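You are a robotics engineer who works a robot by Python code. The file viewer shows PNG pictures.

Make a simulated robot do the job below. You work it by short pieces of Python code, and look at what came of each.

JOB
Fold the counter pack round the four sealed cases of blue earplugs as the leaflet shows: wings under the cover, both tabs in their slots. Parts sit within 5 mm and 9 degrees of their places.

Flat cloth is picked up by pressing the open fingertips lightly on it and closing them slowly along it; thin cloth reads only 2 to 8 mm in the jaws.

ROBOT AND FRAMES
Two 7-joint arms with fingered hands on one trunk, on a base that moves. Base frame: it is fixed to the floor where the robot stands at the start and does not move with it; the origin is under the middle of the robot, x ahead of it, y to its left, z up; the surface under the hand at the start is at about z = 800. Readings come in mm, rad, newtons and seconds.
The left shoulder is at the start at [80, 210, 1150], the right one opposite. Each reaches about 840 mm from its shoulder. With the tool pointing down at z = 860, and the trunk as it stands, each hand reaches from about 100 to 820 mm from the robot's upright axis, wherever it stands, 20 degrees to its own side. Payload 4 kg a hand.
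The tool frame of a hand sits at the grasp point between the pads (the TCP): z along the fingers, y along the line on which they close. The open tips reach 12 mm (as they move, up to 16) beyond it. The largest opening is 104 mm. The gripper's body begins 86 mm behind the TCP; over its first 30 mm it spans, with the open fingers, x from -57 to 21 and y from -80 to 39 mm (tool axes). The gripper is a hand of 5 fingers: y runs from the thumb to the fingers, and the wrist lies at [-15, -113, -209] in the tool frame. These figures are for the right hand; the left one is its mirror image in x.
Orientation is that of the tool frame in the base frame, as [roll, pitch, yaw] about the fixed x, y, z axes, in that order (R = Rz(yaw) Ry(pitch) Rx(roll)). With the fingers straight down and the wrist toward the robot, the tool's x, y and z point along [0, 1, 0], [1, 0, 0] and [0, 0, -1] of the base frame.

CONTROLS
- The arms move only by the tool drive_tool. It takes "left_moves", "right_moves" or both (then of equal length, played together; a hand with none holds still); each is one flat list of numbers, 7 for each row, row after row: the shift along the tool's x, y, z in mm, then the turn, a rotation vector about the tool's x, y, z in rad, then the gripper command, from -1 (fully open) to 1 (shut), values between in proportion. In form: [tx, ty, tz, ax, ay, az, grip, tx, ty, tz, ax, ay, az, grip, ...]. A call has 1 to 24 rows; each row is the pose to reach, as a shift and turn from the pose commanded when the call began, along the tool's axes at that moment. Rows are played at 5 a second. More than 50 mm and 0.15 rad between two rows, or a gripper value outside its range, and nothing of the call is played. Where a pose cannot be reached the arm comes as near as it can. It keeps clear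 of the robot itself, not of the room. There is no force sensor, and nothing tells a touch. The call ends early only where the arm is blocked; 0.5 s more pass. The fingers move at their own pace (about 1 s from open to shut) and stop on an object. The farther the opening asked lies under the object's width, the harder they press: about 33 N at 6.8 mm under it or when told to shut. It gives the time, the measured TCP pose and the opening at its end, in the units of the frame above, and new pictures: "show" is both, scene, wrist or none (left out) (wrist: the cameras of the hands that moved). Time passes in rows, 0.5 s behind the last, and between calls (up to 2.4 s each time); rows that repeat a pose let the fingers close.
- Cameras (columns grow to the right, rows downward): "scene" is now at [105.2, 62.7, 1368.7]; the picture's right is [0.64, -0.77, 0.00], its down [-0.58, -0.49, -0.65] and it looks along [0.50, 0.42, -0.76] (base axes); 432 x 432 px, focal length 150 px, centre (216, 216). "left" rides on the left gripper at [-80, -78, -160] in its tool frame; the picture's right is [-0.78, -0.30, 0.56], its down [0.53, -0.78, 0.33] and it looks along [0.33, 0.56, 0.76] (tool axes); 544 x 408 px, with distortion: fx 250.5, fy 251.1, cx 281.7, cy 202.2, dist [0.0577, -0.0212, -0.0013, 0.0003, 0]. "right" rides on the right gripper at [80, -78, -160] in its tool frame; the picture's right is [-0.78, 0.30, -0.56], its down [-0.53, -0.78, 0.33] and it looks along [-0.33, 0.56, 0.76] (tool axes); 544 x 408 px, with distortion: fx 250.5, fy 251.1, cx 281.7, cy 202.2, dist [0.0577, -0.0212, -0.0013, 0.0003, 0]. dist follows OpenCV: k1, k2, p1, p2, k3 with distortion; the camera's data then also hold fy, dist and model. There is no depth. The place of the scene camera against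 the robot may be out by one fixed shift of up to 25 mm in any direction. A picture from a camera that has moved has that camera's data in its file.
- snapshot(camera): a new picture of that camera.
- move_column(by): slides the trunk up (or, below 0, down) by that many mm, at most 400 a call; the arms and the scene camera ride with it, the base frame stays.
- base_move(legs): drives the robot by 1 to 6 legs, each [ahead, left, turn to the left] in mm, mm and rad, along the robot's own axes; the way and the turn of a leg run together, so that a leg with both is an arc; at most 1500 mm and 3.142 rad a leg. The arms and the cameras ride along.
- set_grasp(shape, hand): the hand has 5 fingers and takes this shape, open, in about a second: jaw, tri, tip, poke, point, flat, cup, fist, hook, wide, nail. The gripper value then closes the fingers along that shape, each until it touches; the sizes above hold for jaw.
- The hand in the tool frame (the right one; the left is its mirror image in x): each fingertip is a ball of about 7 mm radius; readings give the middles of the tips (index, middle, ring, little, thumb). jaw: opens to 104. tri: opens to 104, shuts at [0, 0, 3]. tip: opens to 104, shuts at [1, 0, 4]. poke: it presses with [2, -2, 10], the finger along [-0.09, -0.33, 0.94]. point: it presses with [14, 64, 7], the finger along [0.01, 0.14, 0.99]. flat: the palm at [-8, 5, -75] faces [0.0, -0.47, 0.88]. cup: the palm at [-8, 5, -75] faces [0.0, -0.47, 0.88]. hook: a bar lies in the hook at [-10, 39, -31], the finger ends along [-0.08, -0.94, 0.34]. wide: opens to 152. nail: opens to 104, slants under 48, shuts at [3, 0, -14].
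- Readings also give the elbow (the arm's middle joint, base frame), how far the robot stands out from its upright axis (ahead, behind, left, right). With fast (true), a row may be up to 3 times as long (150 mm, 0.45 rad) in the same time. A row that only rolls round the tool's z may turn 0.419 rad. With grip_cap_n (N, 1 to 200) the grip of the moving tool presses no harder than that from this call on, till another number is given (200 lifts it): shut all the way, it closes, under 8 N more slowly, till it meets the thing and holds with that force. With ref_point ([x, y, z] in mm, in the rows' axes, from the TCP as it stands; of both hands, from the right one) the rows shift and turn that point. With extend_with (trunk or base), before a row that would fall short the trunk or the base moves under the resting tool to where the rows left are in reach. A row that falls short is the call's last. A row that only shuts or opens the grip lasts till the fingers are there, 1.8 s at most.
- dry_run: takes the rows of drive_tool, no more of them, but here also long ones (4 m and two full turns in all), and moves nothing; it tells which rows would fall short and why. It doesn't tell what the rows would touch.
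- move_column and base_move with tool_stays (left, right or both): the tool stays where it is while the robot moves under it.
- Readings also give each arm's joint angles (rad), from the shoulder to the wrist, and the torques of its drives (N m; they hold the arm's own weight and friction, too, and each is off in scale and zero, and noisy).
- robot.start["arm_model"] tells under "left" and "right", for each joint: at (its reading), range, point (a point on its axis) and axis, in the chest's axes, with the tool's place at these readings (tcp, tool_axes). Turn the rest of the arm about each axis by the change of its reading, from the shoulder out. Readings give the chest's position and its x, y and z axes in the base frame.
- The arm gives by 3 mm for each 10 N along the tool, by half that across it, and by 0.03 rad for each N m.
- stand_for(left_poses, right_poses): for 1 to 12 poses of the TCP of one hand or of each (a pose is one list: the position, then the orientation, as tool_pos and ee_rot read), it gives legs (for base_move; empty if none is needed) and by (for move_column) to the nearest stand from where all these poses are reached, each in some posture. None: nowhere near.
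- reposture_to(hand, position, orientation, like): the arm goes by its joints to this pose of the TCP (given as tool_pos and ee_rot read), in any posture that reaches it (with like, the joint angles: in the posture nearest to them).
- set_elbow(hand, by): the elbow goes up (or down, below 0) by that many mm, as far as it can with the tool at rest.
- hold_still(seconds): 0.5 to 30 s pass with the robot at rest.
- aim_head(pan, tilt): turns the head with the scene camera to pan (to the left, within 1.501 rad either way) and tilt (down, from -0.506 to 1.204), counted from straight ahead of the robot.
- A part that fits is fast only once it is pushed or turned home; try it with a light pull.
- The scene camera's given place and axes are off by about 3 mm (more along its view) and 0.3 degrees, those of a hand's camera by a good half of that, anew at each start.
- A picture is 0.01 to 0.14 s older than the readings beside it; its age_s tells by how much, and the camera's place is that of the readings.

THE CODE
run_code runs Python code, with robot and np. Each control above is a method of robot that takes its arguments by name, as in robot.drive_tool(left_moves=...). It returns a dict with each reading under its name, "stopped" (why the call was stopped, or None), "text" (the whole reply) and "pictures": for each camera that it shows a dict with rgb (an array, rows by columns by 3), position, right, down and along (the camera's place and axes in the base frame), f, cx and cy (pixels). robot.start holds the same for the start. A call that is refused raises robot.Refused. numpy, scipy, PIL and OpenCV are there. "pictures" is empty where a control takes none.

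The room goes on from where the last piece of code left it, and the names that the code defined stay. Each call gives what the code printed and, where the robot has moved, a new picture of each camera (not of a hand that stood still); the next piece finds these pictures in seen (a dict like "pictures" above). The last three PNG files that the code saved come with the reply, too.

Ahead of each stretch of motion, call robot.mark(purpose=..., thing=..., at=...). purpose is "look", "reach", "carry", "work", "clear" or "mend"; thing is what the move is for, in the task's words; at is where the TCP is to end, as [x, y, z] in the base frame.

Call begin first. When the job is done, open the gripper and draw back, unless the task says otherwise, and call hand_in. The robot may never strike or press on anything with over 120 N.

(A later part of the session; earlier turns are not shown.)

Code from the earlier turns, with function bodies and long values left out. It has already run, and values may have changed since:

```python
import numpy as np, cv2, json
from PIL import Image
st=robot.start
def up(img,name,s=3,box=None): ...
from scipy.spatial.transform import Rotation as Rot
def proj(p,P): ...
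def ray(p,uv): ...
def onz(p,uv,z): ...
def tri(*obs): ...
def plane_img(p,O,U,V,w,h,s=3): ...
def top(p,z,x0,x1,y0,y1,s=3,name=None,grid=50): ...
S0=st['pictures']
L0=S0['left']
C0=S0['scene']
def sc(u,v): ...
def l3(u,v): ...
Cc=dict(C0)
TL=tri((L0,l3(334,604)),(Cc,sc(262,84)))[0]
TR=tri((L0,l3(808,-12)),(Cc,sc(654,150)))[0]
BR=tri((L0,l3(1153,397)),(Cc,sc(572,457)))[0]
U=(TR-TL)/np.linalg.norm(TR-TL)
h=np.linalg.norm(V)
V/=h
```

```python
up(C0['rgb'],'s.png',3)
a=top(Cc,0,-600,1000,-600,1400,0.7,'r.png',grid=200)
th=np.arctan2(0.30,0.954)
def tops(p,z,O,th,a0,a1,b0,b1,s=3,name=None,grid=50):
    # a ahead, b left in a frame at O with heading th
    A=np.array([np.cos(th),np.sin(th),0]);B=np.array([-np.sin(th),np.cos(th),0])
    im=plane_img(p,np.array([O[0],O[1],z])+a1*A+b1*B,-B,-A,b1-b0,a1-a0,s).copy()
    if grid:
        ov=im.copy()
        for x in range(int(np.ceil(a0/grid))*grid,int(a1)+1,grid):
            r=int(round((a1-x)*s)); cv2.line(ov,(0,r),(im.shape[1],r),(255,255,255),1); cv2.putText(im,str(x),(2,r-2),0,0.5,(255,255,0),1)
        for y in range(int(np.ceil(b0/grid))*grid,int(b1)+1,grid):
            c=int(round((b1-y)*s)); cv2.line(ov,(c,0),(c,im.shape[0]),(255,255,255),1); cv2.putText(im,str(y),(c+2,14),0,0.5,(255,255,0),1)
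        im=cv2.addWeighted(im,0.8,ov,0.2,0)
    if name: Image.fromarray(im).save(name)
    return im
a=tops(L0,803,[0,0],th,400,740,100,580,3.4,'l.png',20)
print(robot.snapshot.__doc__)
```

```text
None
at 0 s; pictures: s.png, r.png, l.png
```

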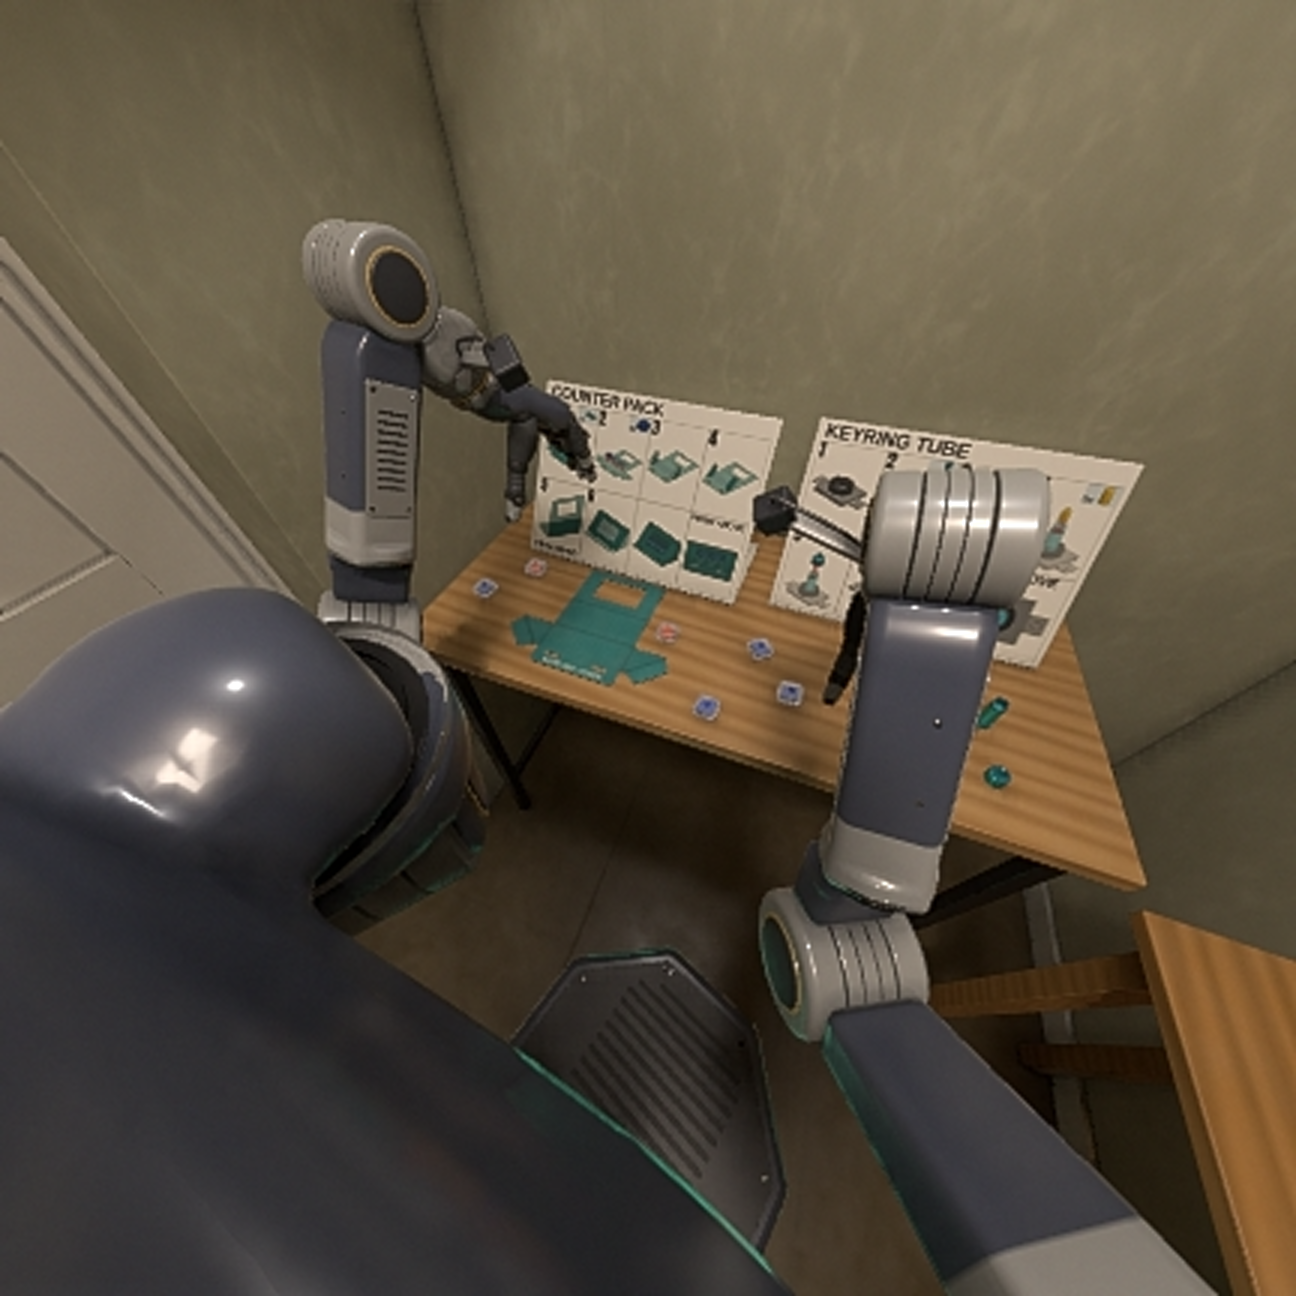

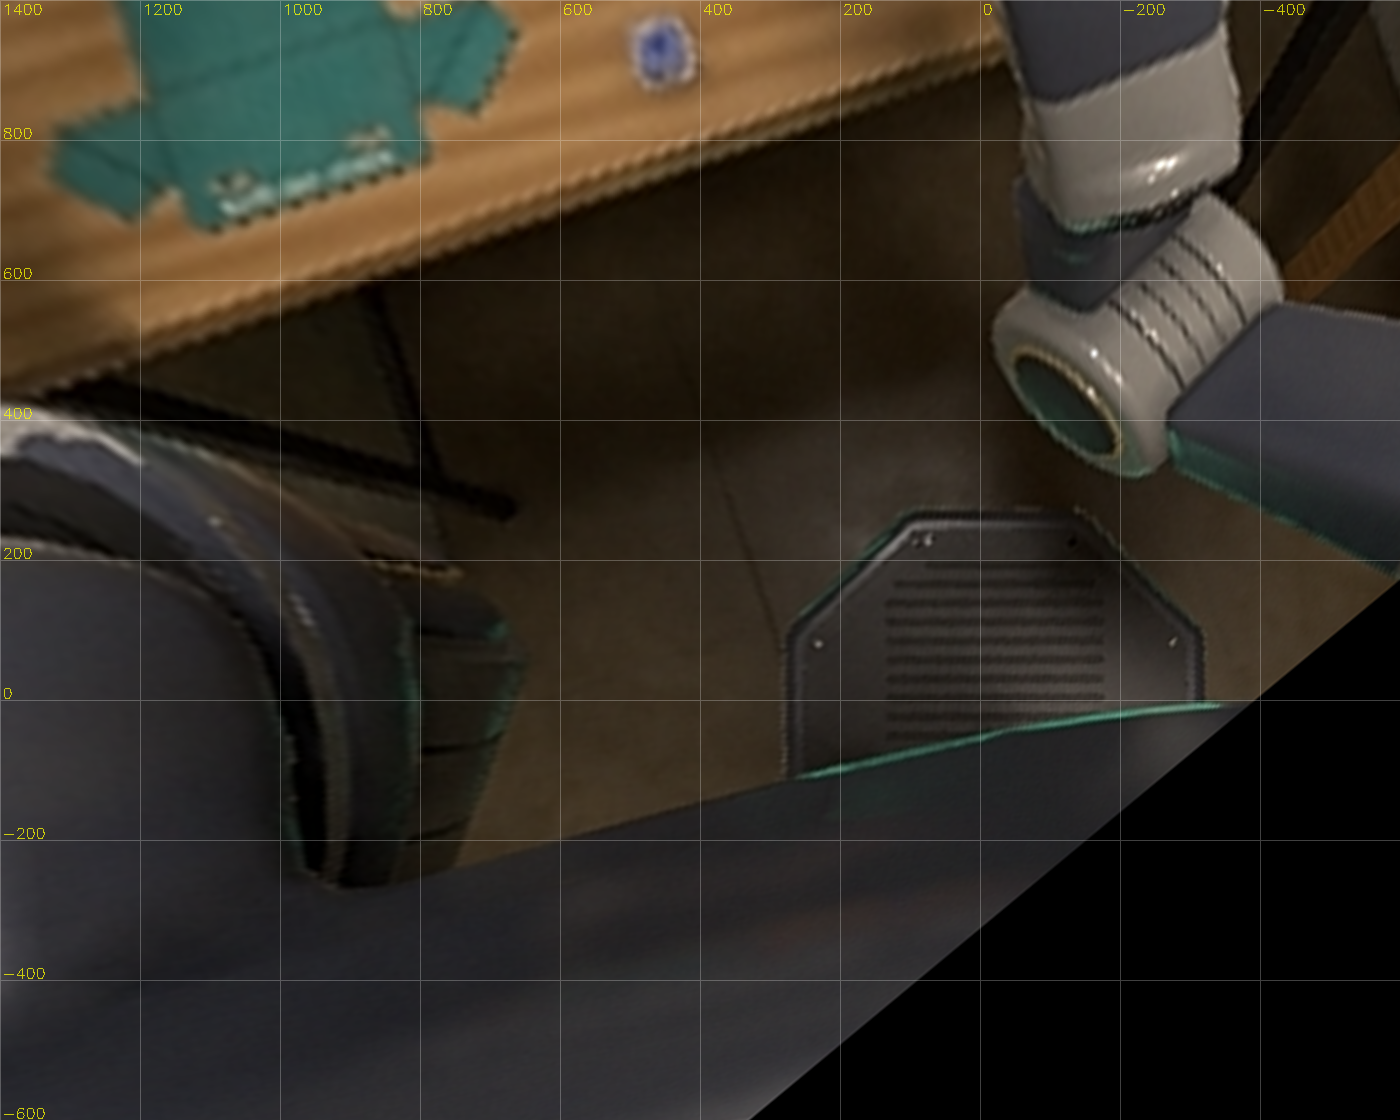

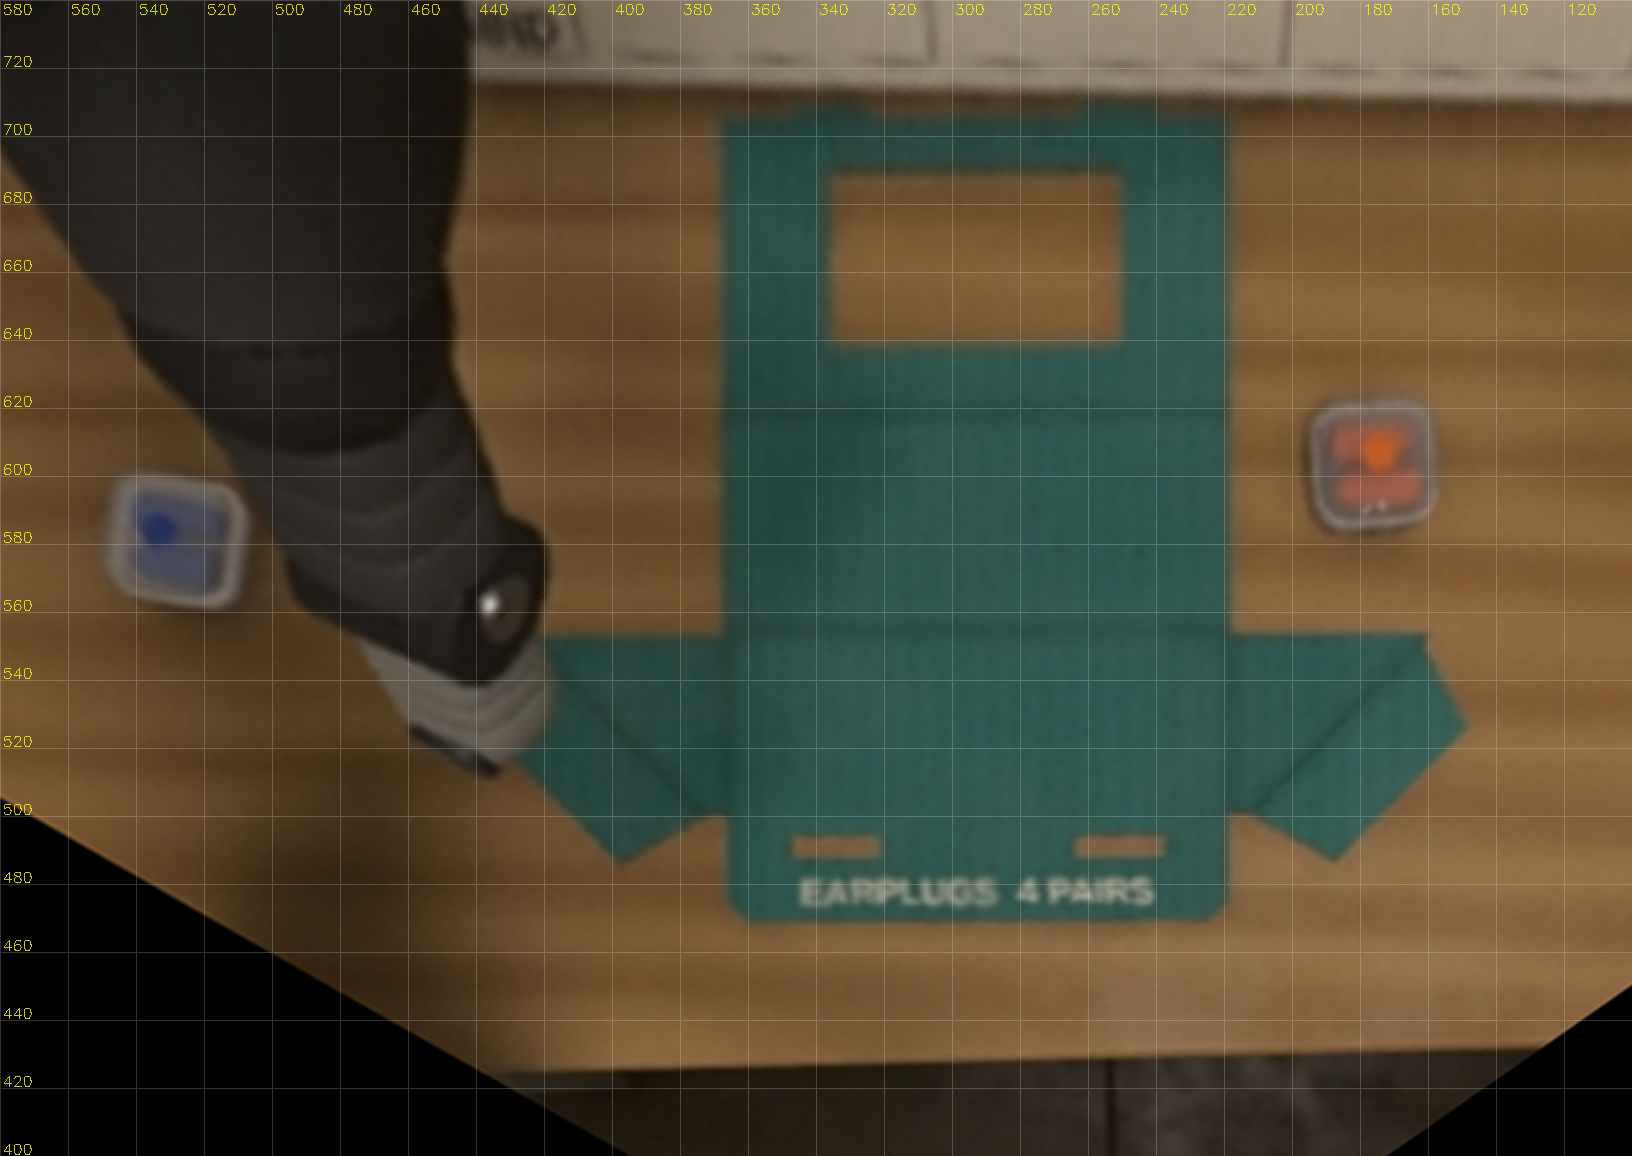

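```python
np.set_printoptions(precision=2,suppress=True,linewidth=160)
AM=st['arm_model']
def Rz(t): return Rot.from_euler('z',t).as_matrix()
RT=Rz(th)
def T2B(p): return RT@np.asarray(p,float)
def B2T(p): return RT.T@np.asarray(p,float)
def eul2R(e): return Rot.from_euler('xyz',e).as_matrix()
def R2eul(R): return Rot.from_matrix(R).as_euler('xyz')
def fk(h,q,chest=(np.zeros(3),np.eye(3))):
    m=AM[h]; R=np.eye(3); t=np.zeros(3); pts=[];ax=[]
    for i in range(7):
        p=np.array(m['point'][i]); a=np.array(m['axis'][i]); a=a/np.linalg.norm(a)
        pts.append(R@p+t); ax.append(R@a)
        Ri=Rot.from_rotvec(a*(q[i]-m['at'][i])).as_matrix()
        t=R@(p-Ri@p)+t; R=R@Ri
    P=R@np.array(m['tcp'])+t; Rt=R@np.array(m['tool_axes']).T
    c,Rc=chest
    return Rc@P+c,Rc@Rt,np.array(pts)@Rc.T+c,np.array(ax)@Rc.T
def ik(h,P,R,q0,chest,it=60):
    q=np.array(q0,float); rg=np.array(AM[h]['range'])
    for k in range(it):
        p,Rt,pts,ax=fk(h,q,chest)
        e=np.r_[P-p,200*Rot.from_matrix(R@Rt.T).as_rotvec()]
        if np.linalg.norm(e)<0.05: break
        J=np.r_[np.cross(ax,p-pts).T,200*ax.T]
        dq=J.T@np.linalg.solve(J@J.T+100*np.eye(6),e)
        dq*=min(1,0.2/np.abs(dq).max())
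        q=np.clip(q+dq,rg[:,0],rg[:,1])
    return q,np.linalg.norm(e)
def chest_of(r): return np.array(r['chest position']),np.array(r['chest axes']).T
for h in ('left','right'):
    print(fk(h,st[h+'_joint angles'],chest_of(st))[0],st[h+'_tool_pos'])
# wall
for uv in [(415,0),(450,170),(485,330)]:
    d=B2T(ray(Cc,l3(*uv))); c=B2T(Cc['position'])
    print('corner',[ (c+d*(a-c[0])/d[0]) for a in (900,950,1000)])
print('back wall/table',B2T(onz(L0,l3(1020,180),800)),B2T(onz(S0['right'],l3(500,25),800)))
print('table left end',B2T(onz(L0,l3(680,940),800)),B2T(onz(L0,l3(797,1220),800)))
print('wall foot',B2T(onz(Cc,l3(500,795),0)),B2T(onz(Cc,l3(555,712),0)), 'leg',B2T(onz(Cc,l3(525,805),0)))
print('leaflet',B2T(TL),B2T(TR),B2T(BR))
up(L0['rgb'],'l.png',10,(260,80,390,200))
up(S0['right']['rgb'],'r.png',10,(0,0,140,100))
Rdown=np.array([[0,1,0],[1,0,0],[0,0,-1.]]).T
print(robot.dry_run(left_moves=[-200,0,120,0,0,0,-1],right_moves=[-200,0,60,0,0,0,-1])['text'])
```

```text
[ 410.95  445.09 1080.75] [412.4, 446.6, 1078.9]
[ 458.18   70.06 1019.97] [459.7, 72.4, 1019.9]
corner [array([ 900.  ,  642.6 , 1466.91]), array([ 950.  ,  682.85, 1473.12]), array([1000.  ,  723.1 , 1479.34])]
corner [array([ 900.  ,  648.84, 1322.64]), array([ 950.  ,  689.49, 1319.73]), array([1000.  ,  730.13, 1316.81])]
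corner [array([ 900.  ,  652.88, 1122.59]), array([ 950.  ,  693.78, 1107.01]), array([1000.  ,  734.68, 1091.43])]
back wall/table [947.95  -6.41 800.  ] [947.01  75.92 800.  ]
table left end [700.19 595.47 800.  ] [516.38 597.37 800.  ]
wall foot [461.71 654.23   0.  ] [793.75 648.95   0.  ] leg [464.09 564.56   0.  ]
leaflet [ 819.16  482.83 1084.87] [ 861.51   90.95 1062.33] [715.28  92.08 799.72]
every row is in reach
left fingertips at the last pose, as now bent (base frame): [[469.0, 240.0, 957.0], [470.0, 257.0, 956.0], [471.0, 274.0, 960.0], [468.0, 289.0, 979.0], [352.0, 246.0, 958.0]]
right fingertips at the last pose, as now bent (base frame): [[517.0, -123.0, 956.0], [518.0, -140.0, 955.0], [518.0, -157.0, 959.0], [516.0, -172.0, 978.0], [400.0, -129.0, 957.0]]
at 0 s; pictures: scene, l.png, r.png
```

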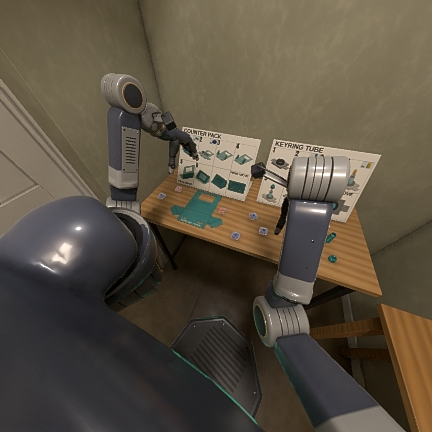

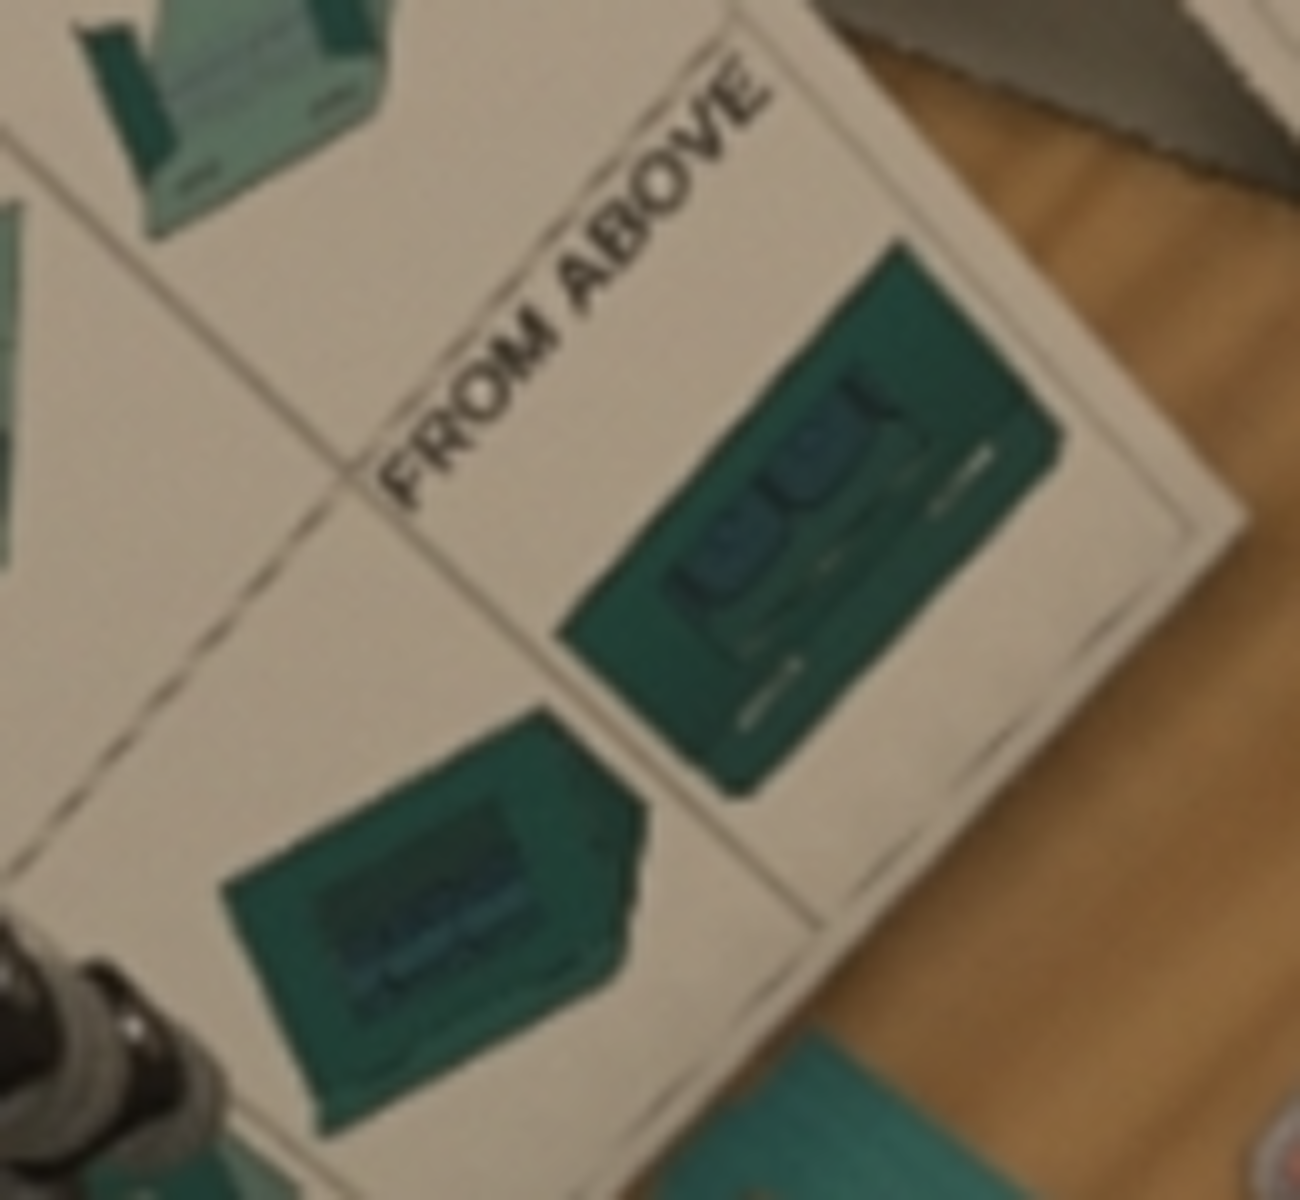

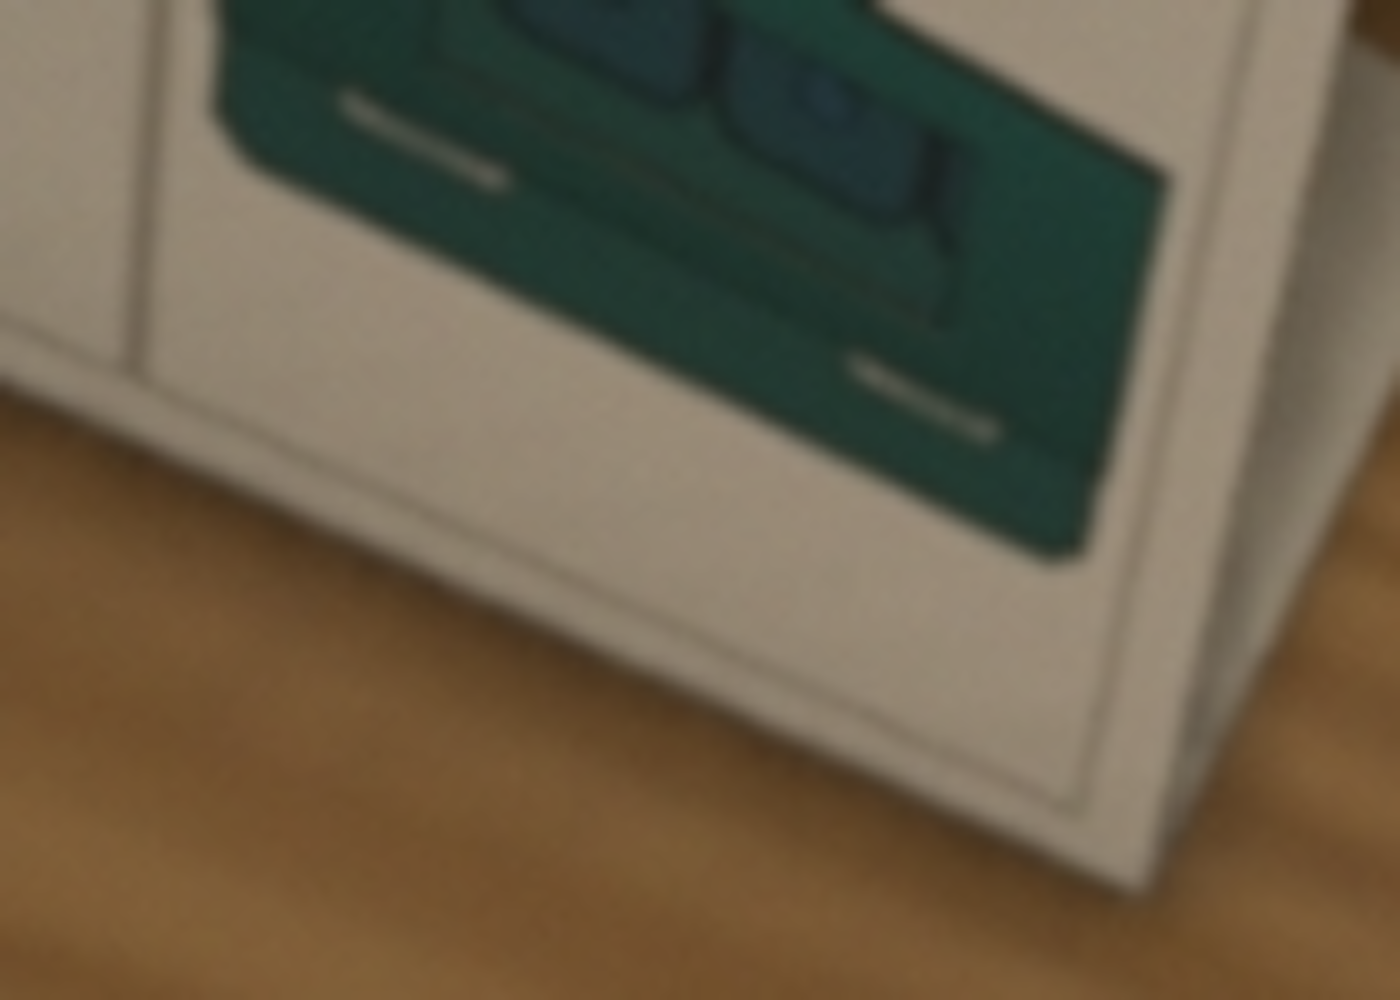

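```python
def gam(img,g=0.6): return (255*(img/255.)**g).astype(np.uint8)
up(gam(L0['rgb']),'l.png',8,(200,150,350,360))
up(gam(S0['right']['rgb']),'r.png',8,(220,150,370,360))
up(gam(C0['rgb'],0.8),'s.png',14,(135,95,215,185))
for h in ('left','right'):
    R=eul2R(st[h+'_ee_rot']);P=np.array(st[h+'_tool_pos'])
    print(h,proj(S0[h],np.array(st[h+'_fingertips'])@R.T+P))
    p=S0[h];print(R.T@(p['position']-P),R.T@p['right'],R.T@p['down'],R.T@p['along'])
```

```text
left [[274.14 188.42]
 [260.88 198.41]
 [243.53 205.78]
 [217.05 210.59]
 [317.44 329.79]]
[ -80.37  -79.52 -161.31] [-0.78 -0.3   0.56] [ 0.54 -0.78  0.33] [0.33 0.56 0.76]
right [[290.63 188.77]
 [303.57 198.14]
 [320.74 206.87]
 [346.14 210.81]
 [246.89 333.1 ]]
[  79.87  -77.42 -158.86] [-0.78  0.29 -0.56] [-0.53 -0.78  0.33] [-0.33  0.56  0.76]
at 0 s; pictures: l.png, r.png, s.png
```

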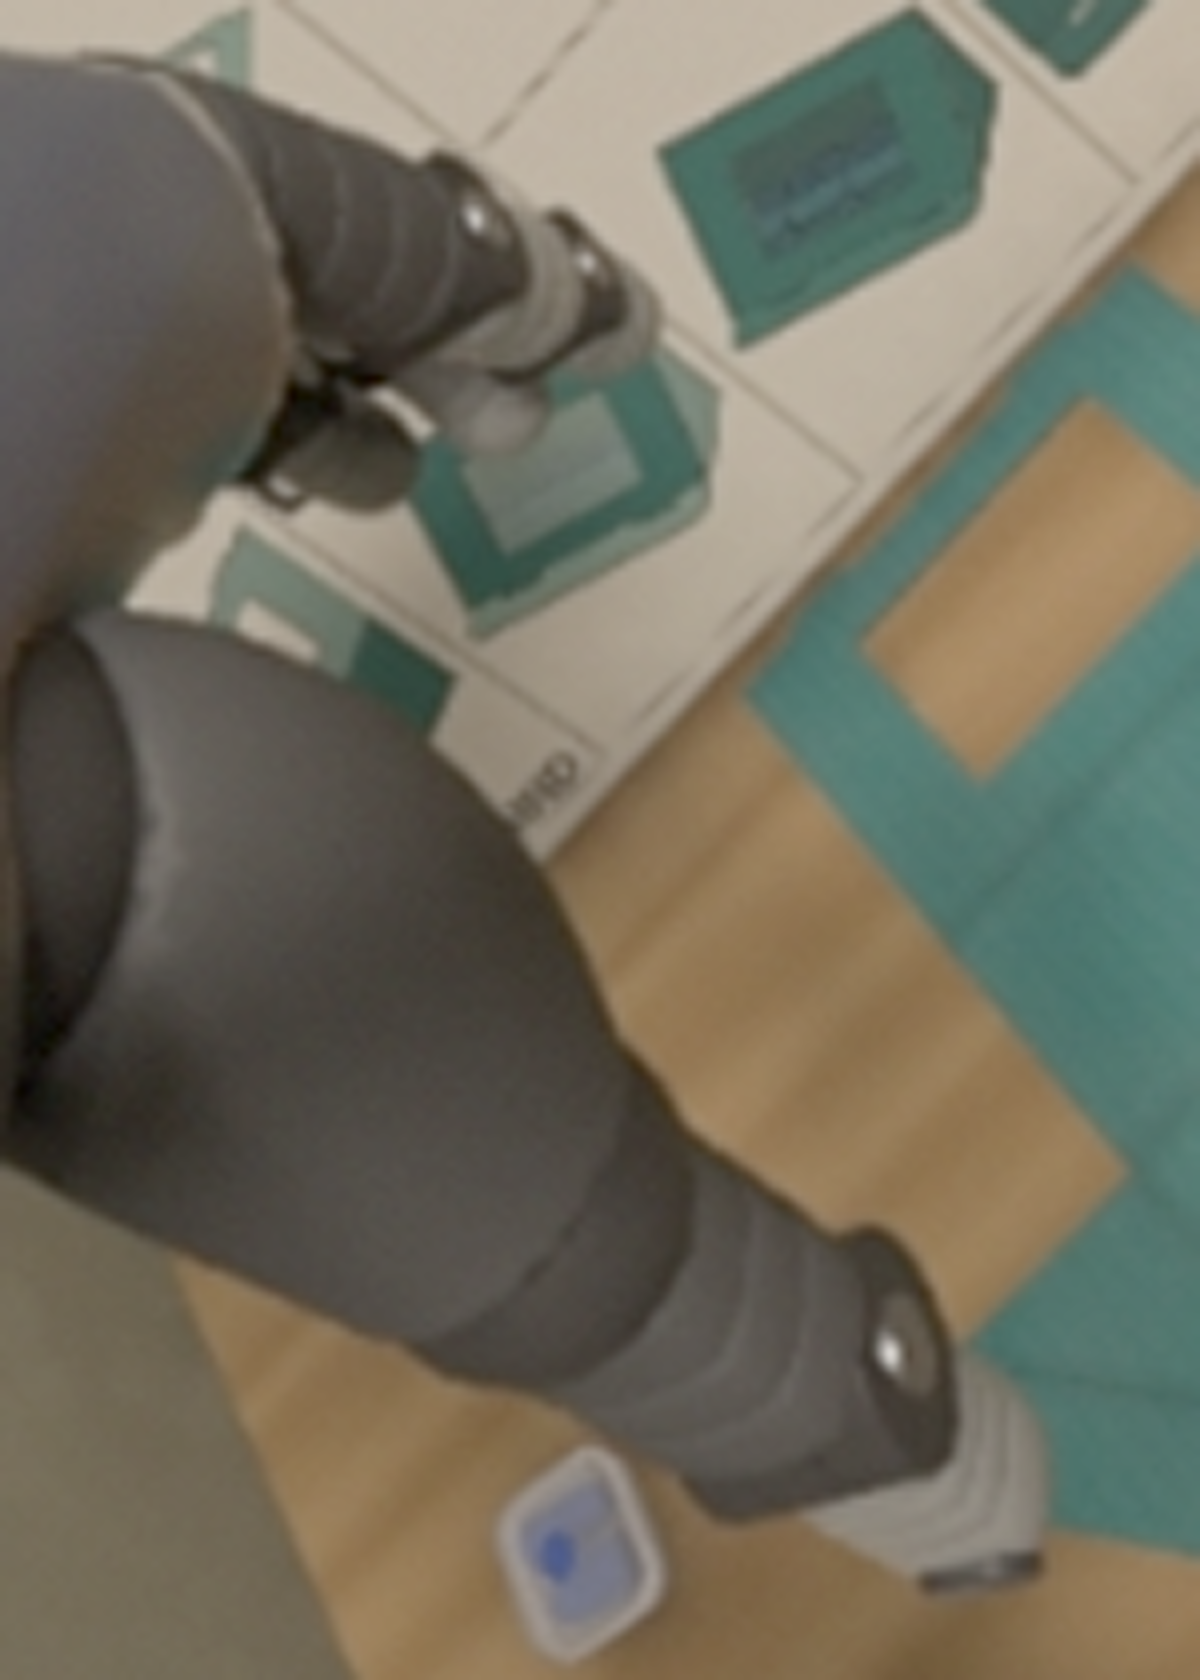

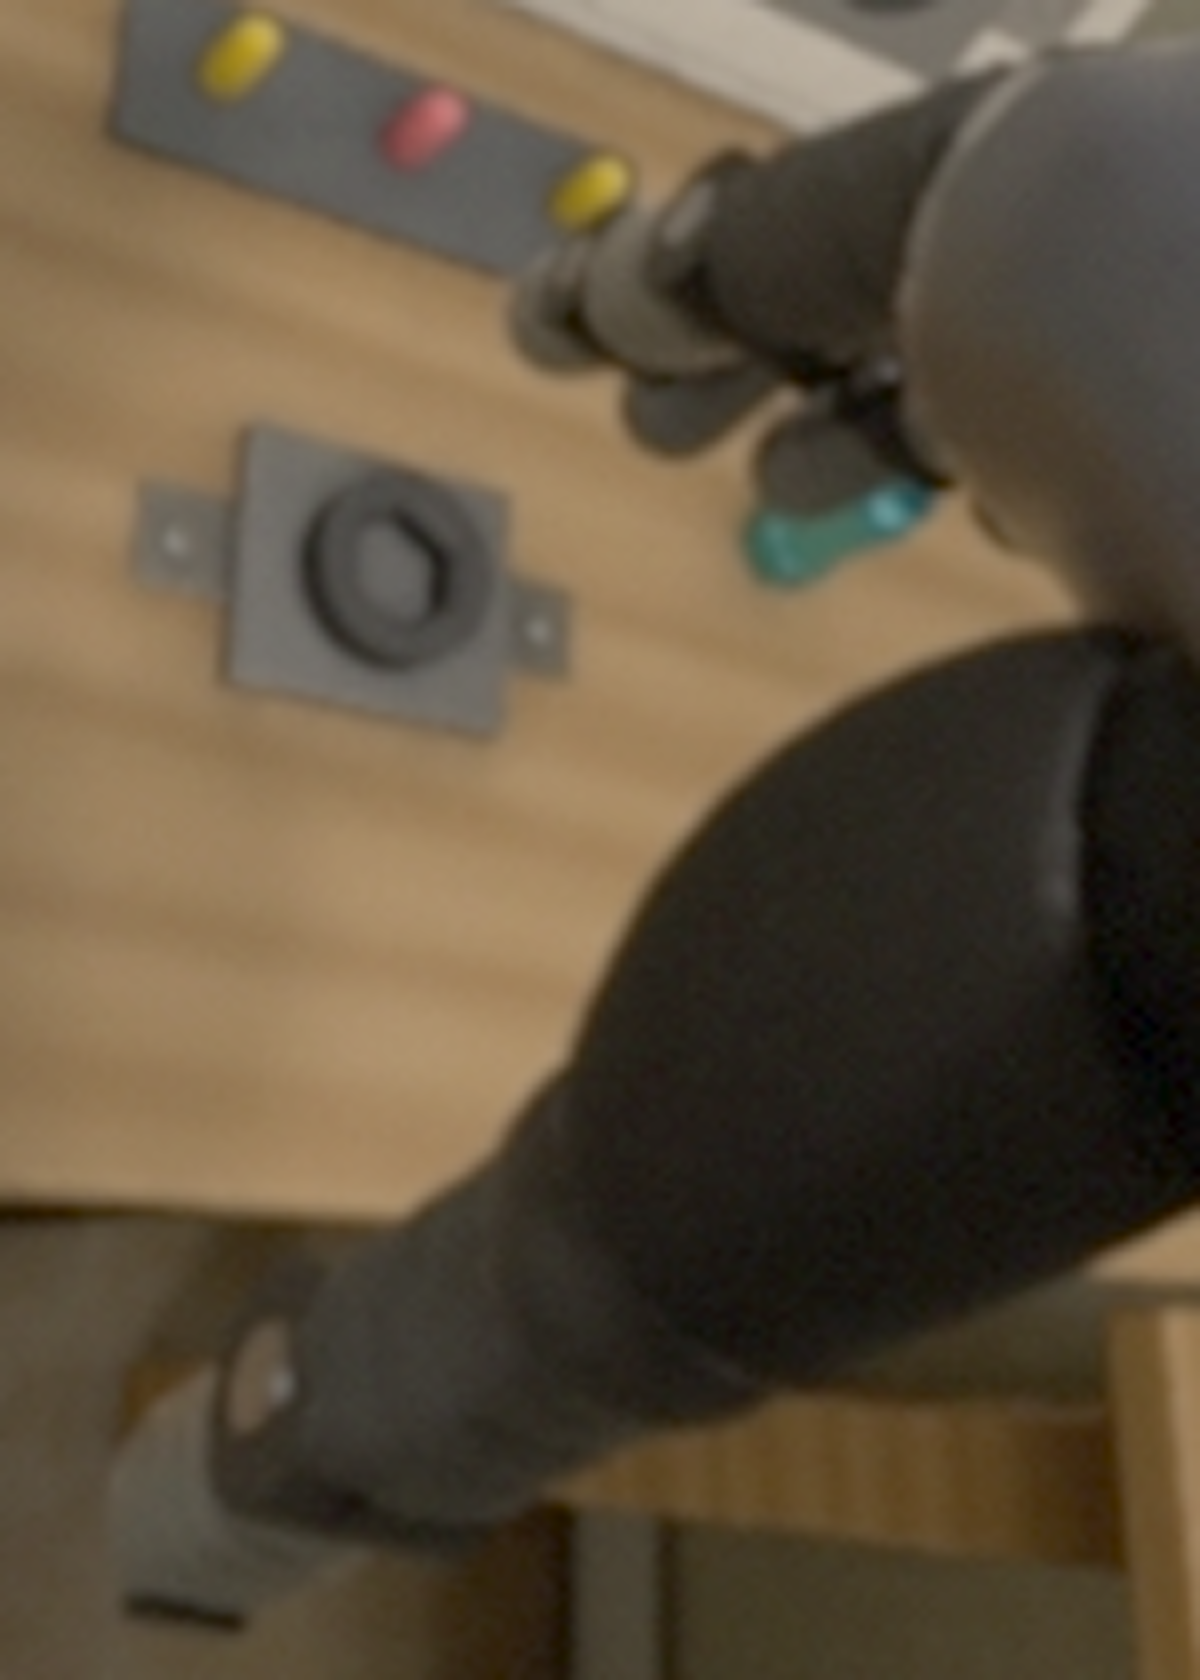

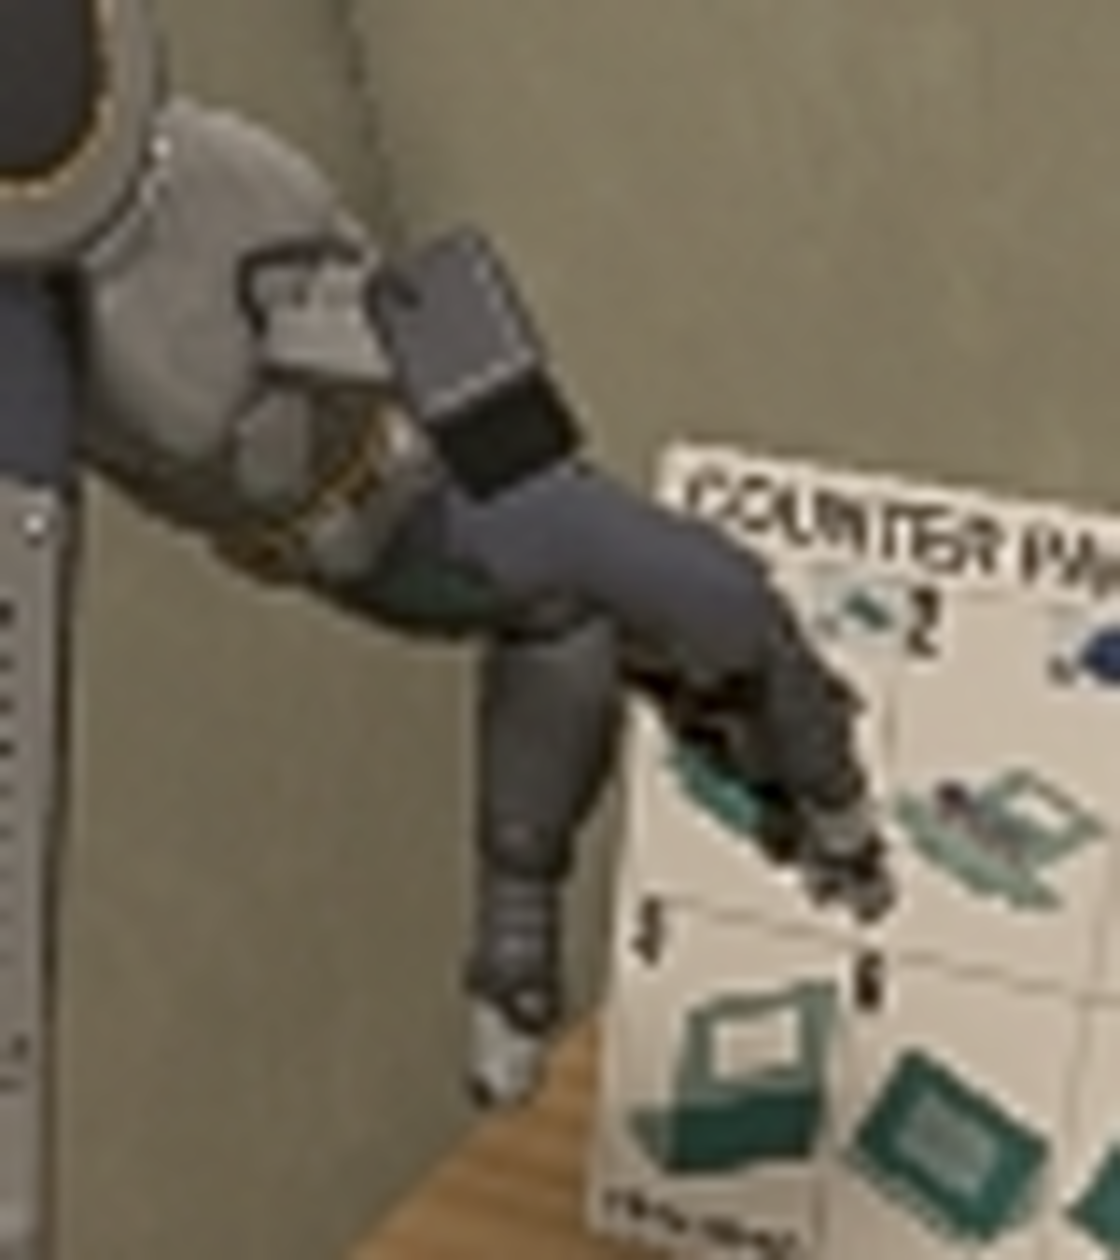

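```python
from scipy.spatial.transform import Slerp
LOG=[];PICS=[]
for k,p in S0.items(): PICS.append((k,p))
CMD={h:[np.array(st[h+'_tool_pos'],float),Rdown.copy(),-1.0] for h in ('left','right')}
LAST=[st]
def RtT(yaw=0,pitch=0,roll=0):
    # degrees; yaw about vertical (left +), pitch about tool x, roll about tool y; result in table axes
    return Rz(np.radians(yaw))@Rdown@Rot.from_euler('x',np.radians(pitch)).as_matrix()@Rot.from_euler('y',np.radians(roll)).as_matrix()
def cur(h): return RT.T@CMD[h][0],RT.T@CMD[h][1],CMD[h][2]
def rep(r,hs=('left','right')):
    LOG.append(r);LAST[0]=r
    for k,p in r.get('pictures',{}).items(): PICS.append((k,p))
    print('t',r['clock'],'stopped',r['stopped'])
    for h in hs:
        P=np.array(r[h+'_tool_pos']);R=eul2R(r[h+'_ee_rot'])
        print(h,'T',B2T(P),'meas-cmd',B2T(P-CMD[h][0]),'rot',B2T(Rot.from_matrix(R@CMD[h][1].T).as_rotvec())*1000,'gap',r[h+'_finger_gap'],'elbowT',B2T(r[h+'_elbow']).round(),'q',np.array(r[h+'_joint angles']))
    return r
def seg(p0,p1,n,ease=0):
    # p=(P,R,g); n rows; ease 0 linear,1 in-out,2 out only,3 in only
    out=[];rv=Rot.from_matrix(p0[1].T@p1[1]).as_rotvec()
    for i in range(1,n+1):
        s=i/n
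        if ease==1: s=0.5*s+0.5*(3*s*s-2*s**3)
        if ease==2: s=0.35*s+0.65*(1-(1-s)**2)
        if ease==3: s=0.35*s+0.65*s*s
        out.append((p0[0]+(np.asarray(p1[0],float)-p0[0])*s,p0[1]@Rot.from_rotvec(rv*s).as_matrix(),p0[2]+(p1[2]-p0[2])*s))
    return out
def path(h,*wps,start=None):
    # wp=(P,R,g,n,ease) table axes; None keeps
    p=start or cur(h);out=[]
    for w in wps:
        P,R,g,n=w[:4];e=w[4] if len(w)>4 else 0
        q=(p[0] if P is None else np.asarray(P,float),p[1] if R is None else R,p[2] if g is None else g)
        out+=seg(p,q,n,e);p=q
    return out
def rows_of(h,ps):
    P0,R0,_=cur(h);o=[]
    for P,R,g in ps:
        o+=list(R0.T@(P-P0))+list(Rot.from_matrix(R0.T@R).as_rotvec())+[float(np.clip(g,-1,1))]
    return [float(x) for x in o]
def mk(left,right):
    n=max(len(left or []),len(right or []));kw={}
    for h,ps in (('left',left),('right',right)):
        if ps: kw[h+'_moves']=rows_of(h,list(ps)+[ps[-1]]*(n-len(ps)))
    return kw
def drive(left=None,right=None,show='wrist',**k):
    r=robot.drive_tool(**mk(left,right),show=show,**k)
    for h,ps in (('left',left),('right',right)):
        if ps: CMD[h]=[RT@ps[-1][0],RT@ps[-1][1],ps[-1][2]]
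    if r['stopped']: print(r['text'])
    return rep(r,[h for h,ps in (('left',left),('right',right)) if ps])
def dry(left=None,right=None):
    t=robot.dry_run(**mk(left,right))['text'];print(t);return t
def mark(purpose,thing,atT): robot.mark(purpose=purpose,thing=thing,at=[float(round(x,1)) for x in T2B(atT)])
def simarm(h,ps,r=None,chest=None,q=None,verbose=True):
    r=r or LAST[0];q=np.array(r[h+'_joint angles']) if q is None else q;ch=chest or chest_of(r);o=[]
    for P,R,g in ps:
        q,e=ik(h,RT@P,RT@R,q,ch);pts=fk(h,q,ch)[2]
        o.append((q,e,B2T(pts[3]),B2T(pts[5])))
    if verbose:
        for i in sorted(set(list(range(0,len(o),max(1,len(o)//4)))+[len(o)-1])): print(h,i,'q',o[i][0],'err %.1f'%o[i][1],'elb',o[i][2].round(),'wr',o[i][3].round())
    return o
pl=path('left',(B2T([460,270,1020]),RT.T@Rdown,None,7,1))
pr=path('right',(B2T([447,-115,950]),RT.T@Rdown,None,7,1))
simarm('left',pl);simarm('right',pr);dry(pl,pr)
mark('reach','cases of blue earplugs',pr[-1][0])
r=drive(pl,pr,show='both')
```

```text
left 0 q [ 1.19  1.16 -0.46  1.77  1.05 -2.01  0.  ] err 0.0 elb [ 302.  389. 1013.] wr [ 423.  333. 1282.]
left 1 q [ 1.15  1.13 -0.49  1.83  1.02 -2.    0.07] err 0.0 elb [ 307.  380. 1006.] wr [ 422.  307. 1274.]
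left 2 q [ 1.1   1.1  -0.53  1.89  0.99 -2.    0.15] err 0.0 elb [314. 369. 999.] wr [ 421.  276. 1264.]
left 3 q [ 1.04  1.07 -0.58  1.94  0.94 -1.99  0.24] err 0.0 elb [322. 356. 992.] wr [ 419.  243. 1253.]
left 4 q [ 0.98  1.05 -0.63  1.98  0.89 -1.98  0.32] err 0.0 elb [330. 343. 988.] wr [ 418.  212. 1243.]
left 5 q [ 0.92  1.04 -0.68  2.    0.84 -1.97  0.38] err 0.0 elb [337. 332. 985.] wr [ 417.  186. 1235.]
left 6 q [ 0.88  1.03 -0.71  2.01  0.81 -1.96  0.43] err 0.0 elb [342. 323. 983.] wr [ 416.  168. 1229.]
right 0 q [-0.87  0.93  0.15  1.68 -0.6  -2.01  0.32] err 0.2 elb [ 206. -100.  955.] wr [ 341.  -66. 1222.]
right 1 q [-0.85  0.88  0.19  1.77 -0.6  -2.01  0.25] err 0.2 elb [ 198. -108.  943.] wr [ 331.  -91. 1212.]
right 2 q [-0.82  0.81  0.23  1.86 -0.58 -2.01  0.19] err 0.1 elb [ 190. -121.  929.] wr [ 319. -121. 1200.]
right 3 q [-0.77  0.74  0.27  1.95 -0.53 -2.    0.12] err 0.0 elb [ 180. -136.  916.] wr [ 307. -152. 1188.]
right 4 q [-0.72  0.68  0.31  2.02 -0.48 -1.99  0.06] err 0.0 elb [ 171. -149.  905.] wr [ 296. -182. 1176.]
right 5 q [-0.67  0.63  0.35  2.07 -0.43 -1.98  0.  ] err 0.0 elb [ 162. -160.  896.] wr [ 286. -207. 1166.]
right 6 q [-0.64  0.59  0.39  2.09 -0.39 -1.97 -0.04] err 0.0 elb [ 156. -167.  891.] wr [ 279. -224. 1159.]
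every row is in reach
left fingertips at the last pose, as now bent (base frame): [[517.0, 264.0, 1018.0], [518.0, 281.0, 1017.0], [519.0, 298.0, 1021.0], [516.0, 313.0, 1040.0], [400.0, 270.0, 1019.0]]
right fingertips at the last pose, as now bent (base frame): [[504.0, -111.0, 946.0], [505.0, -128.0, 945.0], [505.0, -145.0, 949.0], [503.0, -160.0, 968.0], [387.0, -117.0, 947.0]]
t 2.6 stopped None
left T [ 518.71  119.08 1020.7 ] meas-cmd [-1.1  -0.49  0.7 ] rot [0.12 3.73 1.2 ] gap 103.7 elbowT [ 327.  383. 1040.] q [ 1.08  1.23 -0.95  2.02  1.03 -1.76  0.6 ]
right T [ 392.12 -244.8   949.1 ] meas-cmd [ 0.21 -1.01 -0.9 ] rot [-1.13  3.07  1.2 ] gap 103.7 elbowT [ 156. -147.  899.] q [-0.74  0.62  0.52  2.1  -0.45 -1.94 -0.11]
at 3 s; pictures: scene, right, left
```

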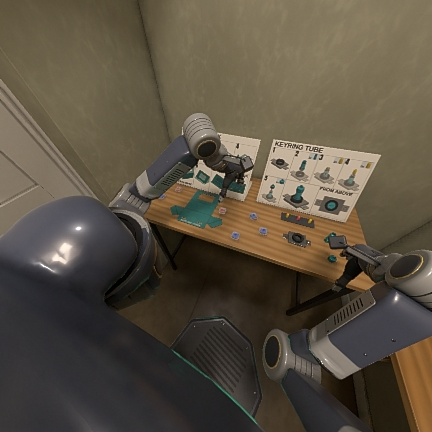

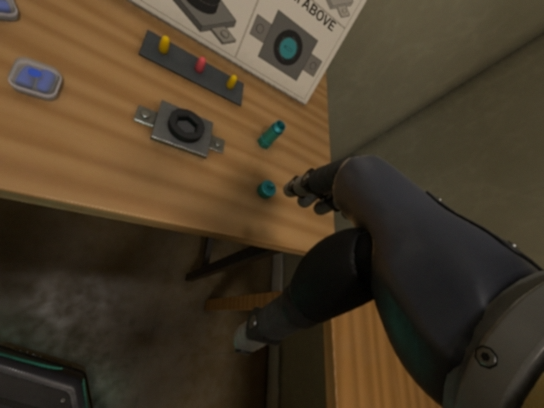

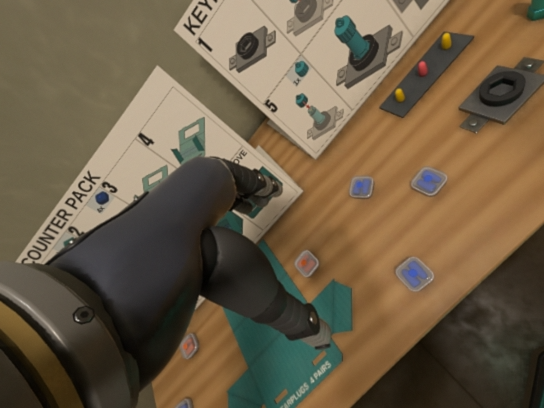

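```python
def leg_to(aT,bT,head,r=None):
    r=r or LAST[0];x,y,t=r['robot x, y, heading'];d=Rz(t).T@(T2B([aT,bT,0])-[x,y,0]);w=head-t
    V=np.array([[np.sin(w),-(1-np.cos(w))],[1-np.cos(w),np.sin(w)]])/w if abs(w)>1e-4 else np.eye(2)
    v=np.linalg.solve(V,d[:2]);return [float(v[0]),float(v[1]),float(w)]
lg=leg_to(70,90,th+0.1);print(lg)
mark('reach','counter pack and cases',[526,20,950])
r=robot.base_move(legs=[lg]);print(r['text'])
for h in ('left','right'): CMD[h][0]=np.array(r[h+'_tool_pos'],float);CMD[h][1]=Rz(r['robot x, y, heading'][2])@Rdown
rep(r)
L1=robot.snapshot(camera='left');R1=robot.snapshot(camera='right');print(L1.keys())
L1=L1['pictures']['left'];R1=R1['pictures']['right'];PICS+=[('left',L1),('right',R1)]
up(L1['rgb'],'l.png',3);up(R1['rgb'],'r.png',3)
```

```text
[62.09059966969425, 99.86450592164535, 0.40467441549828354]
clock: 4.7
left_tool_pos: [354.4, 542.4, 1020.7]
left_ee_rot: [-3.138, 0.004, 1.977]
left_finger_gap: 103.7
left_shape: jaw
left_fingertips: [[-6.4, 57.9, 3.3], [10.5, 58.7, 4.7], [28.1, 60.0, 0.1], [43.0, 56.4, -20.0], [-0.7, -59.5, 1.6]]
left_joint angles: [1.079, 1.232, -0.955, 2.019, 1.035, -1.756, 0.602]
left_joint torques: [-1.2, 16.31, 4.05, 1.0, -0.29, 0.75, 0.15]
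left_elbow: [38.6, 613.0, 1039.9]
right_tool_pos: [497.4, 182.5, 948.9]
right_ee_rot: [-3.14, 0.003, 1.977]
right_finger_gap: 103.7
right_shape: jaw
right_fingertips: [[5.4, 58.5, 2.9], [-10.6, 59.3, 3.9], [-28.1, 59.0, -0.7], [-42.5, 56.8, -19.0], [-0.3, -59.0, 2.4]]
right_joint angles: [-0.745, 0.623, 0.522, 2.1, -0.452, -1.941, -0.113]
right_joint torques: [0.51, 8.98, -1.11, 1.94, 0.04, 0.76, -0.05]
right_elbow: [252.4, 98.7, 896.2]
trunk travel left (down, up): [-525.0, 315.0]
robot x, y, heading: [43.4, 112.9, 0.403]
stands out: [535.0, 270.0, 543.0, 299.0]
chest position: [42.3, 116.3, 1150.8]
chest axes: [[0.9186, 0.3951, -0.0024], [-0.3951, 0.9186, -0.0017], [0.0015, 0.0025, 1.0]]
head pan, tilt: [0.693, 0.86]
t 4.7 stopped None
left T [ 500.79  411.11 1020.7 ] meas-cmd [0. 0. 0.] rot [-4.34  3.18  3.2 ] gap 103.7 elbowT [ 221.  573. 1040.] q [ 1.08  1.23 -0.95  2.02  1.03 -1.76  0.6 ]
right T [529.24  24.88 948.9 ] meas-cmd [0. 0. 0.] rot [-3.14  1.29  3.2 ] gap 103.7 elbowT [270.  18. 896.] q [-0.74  0.62  0.52  2.1  -0.45 -1.94 -0.11]
dict_keys(['stopped', 'text', 'taken', 'pictures'])
at 5 s; pictures: scene, right, left, l.png, r.png
```

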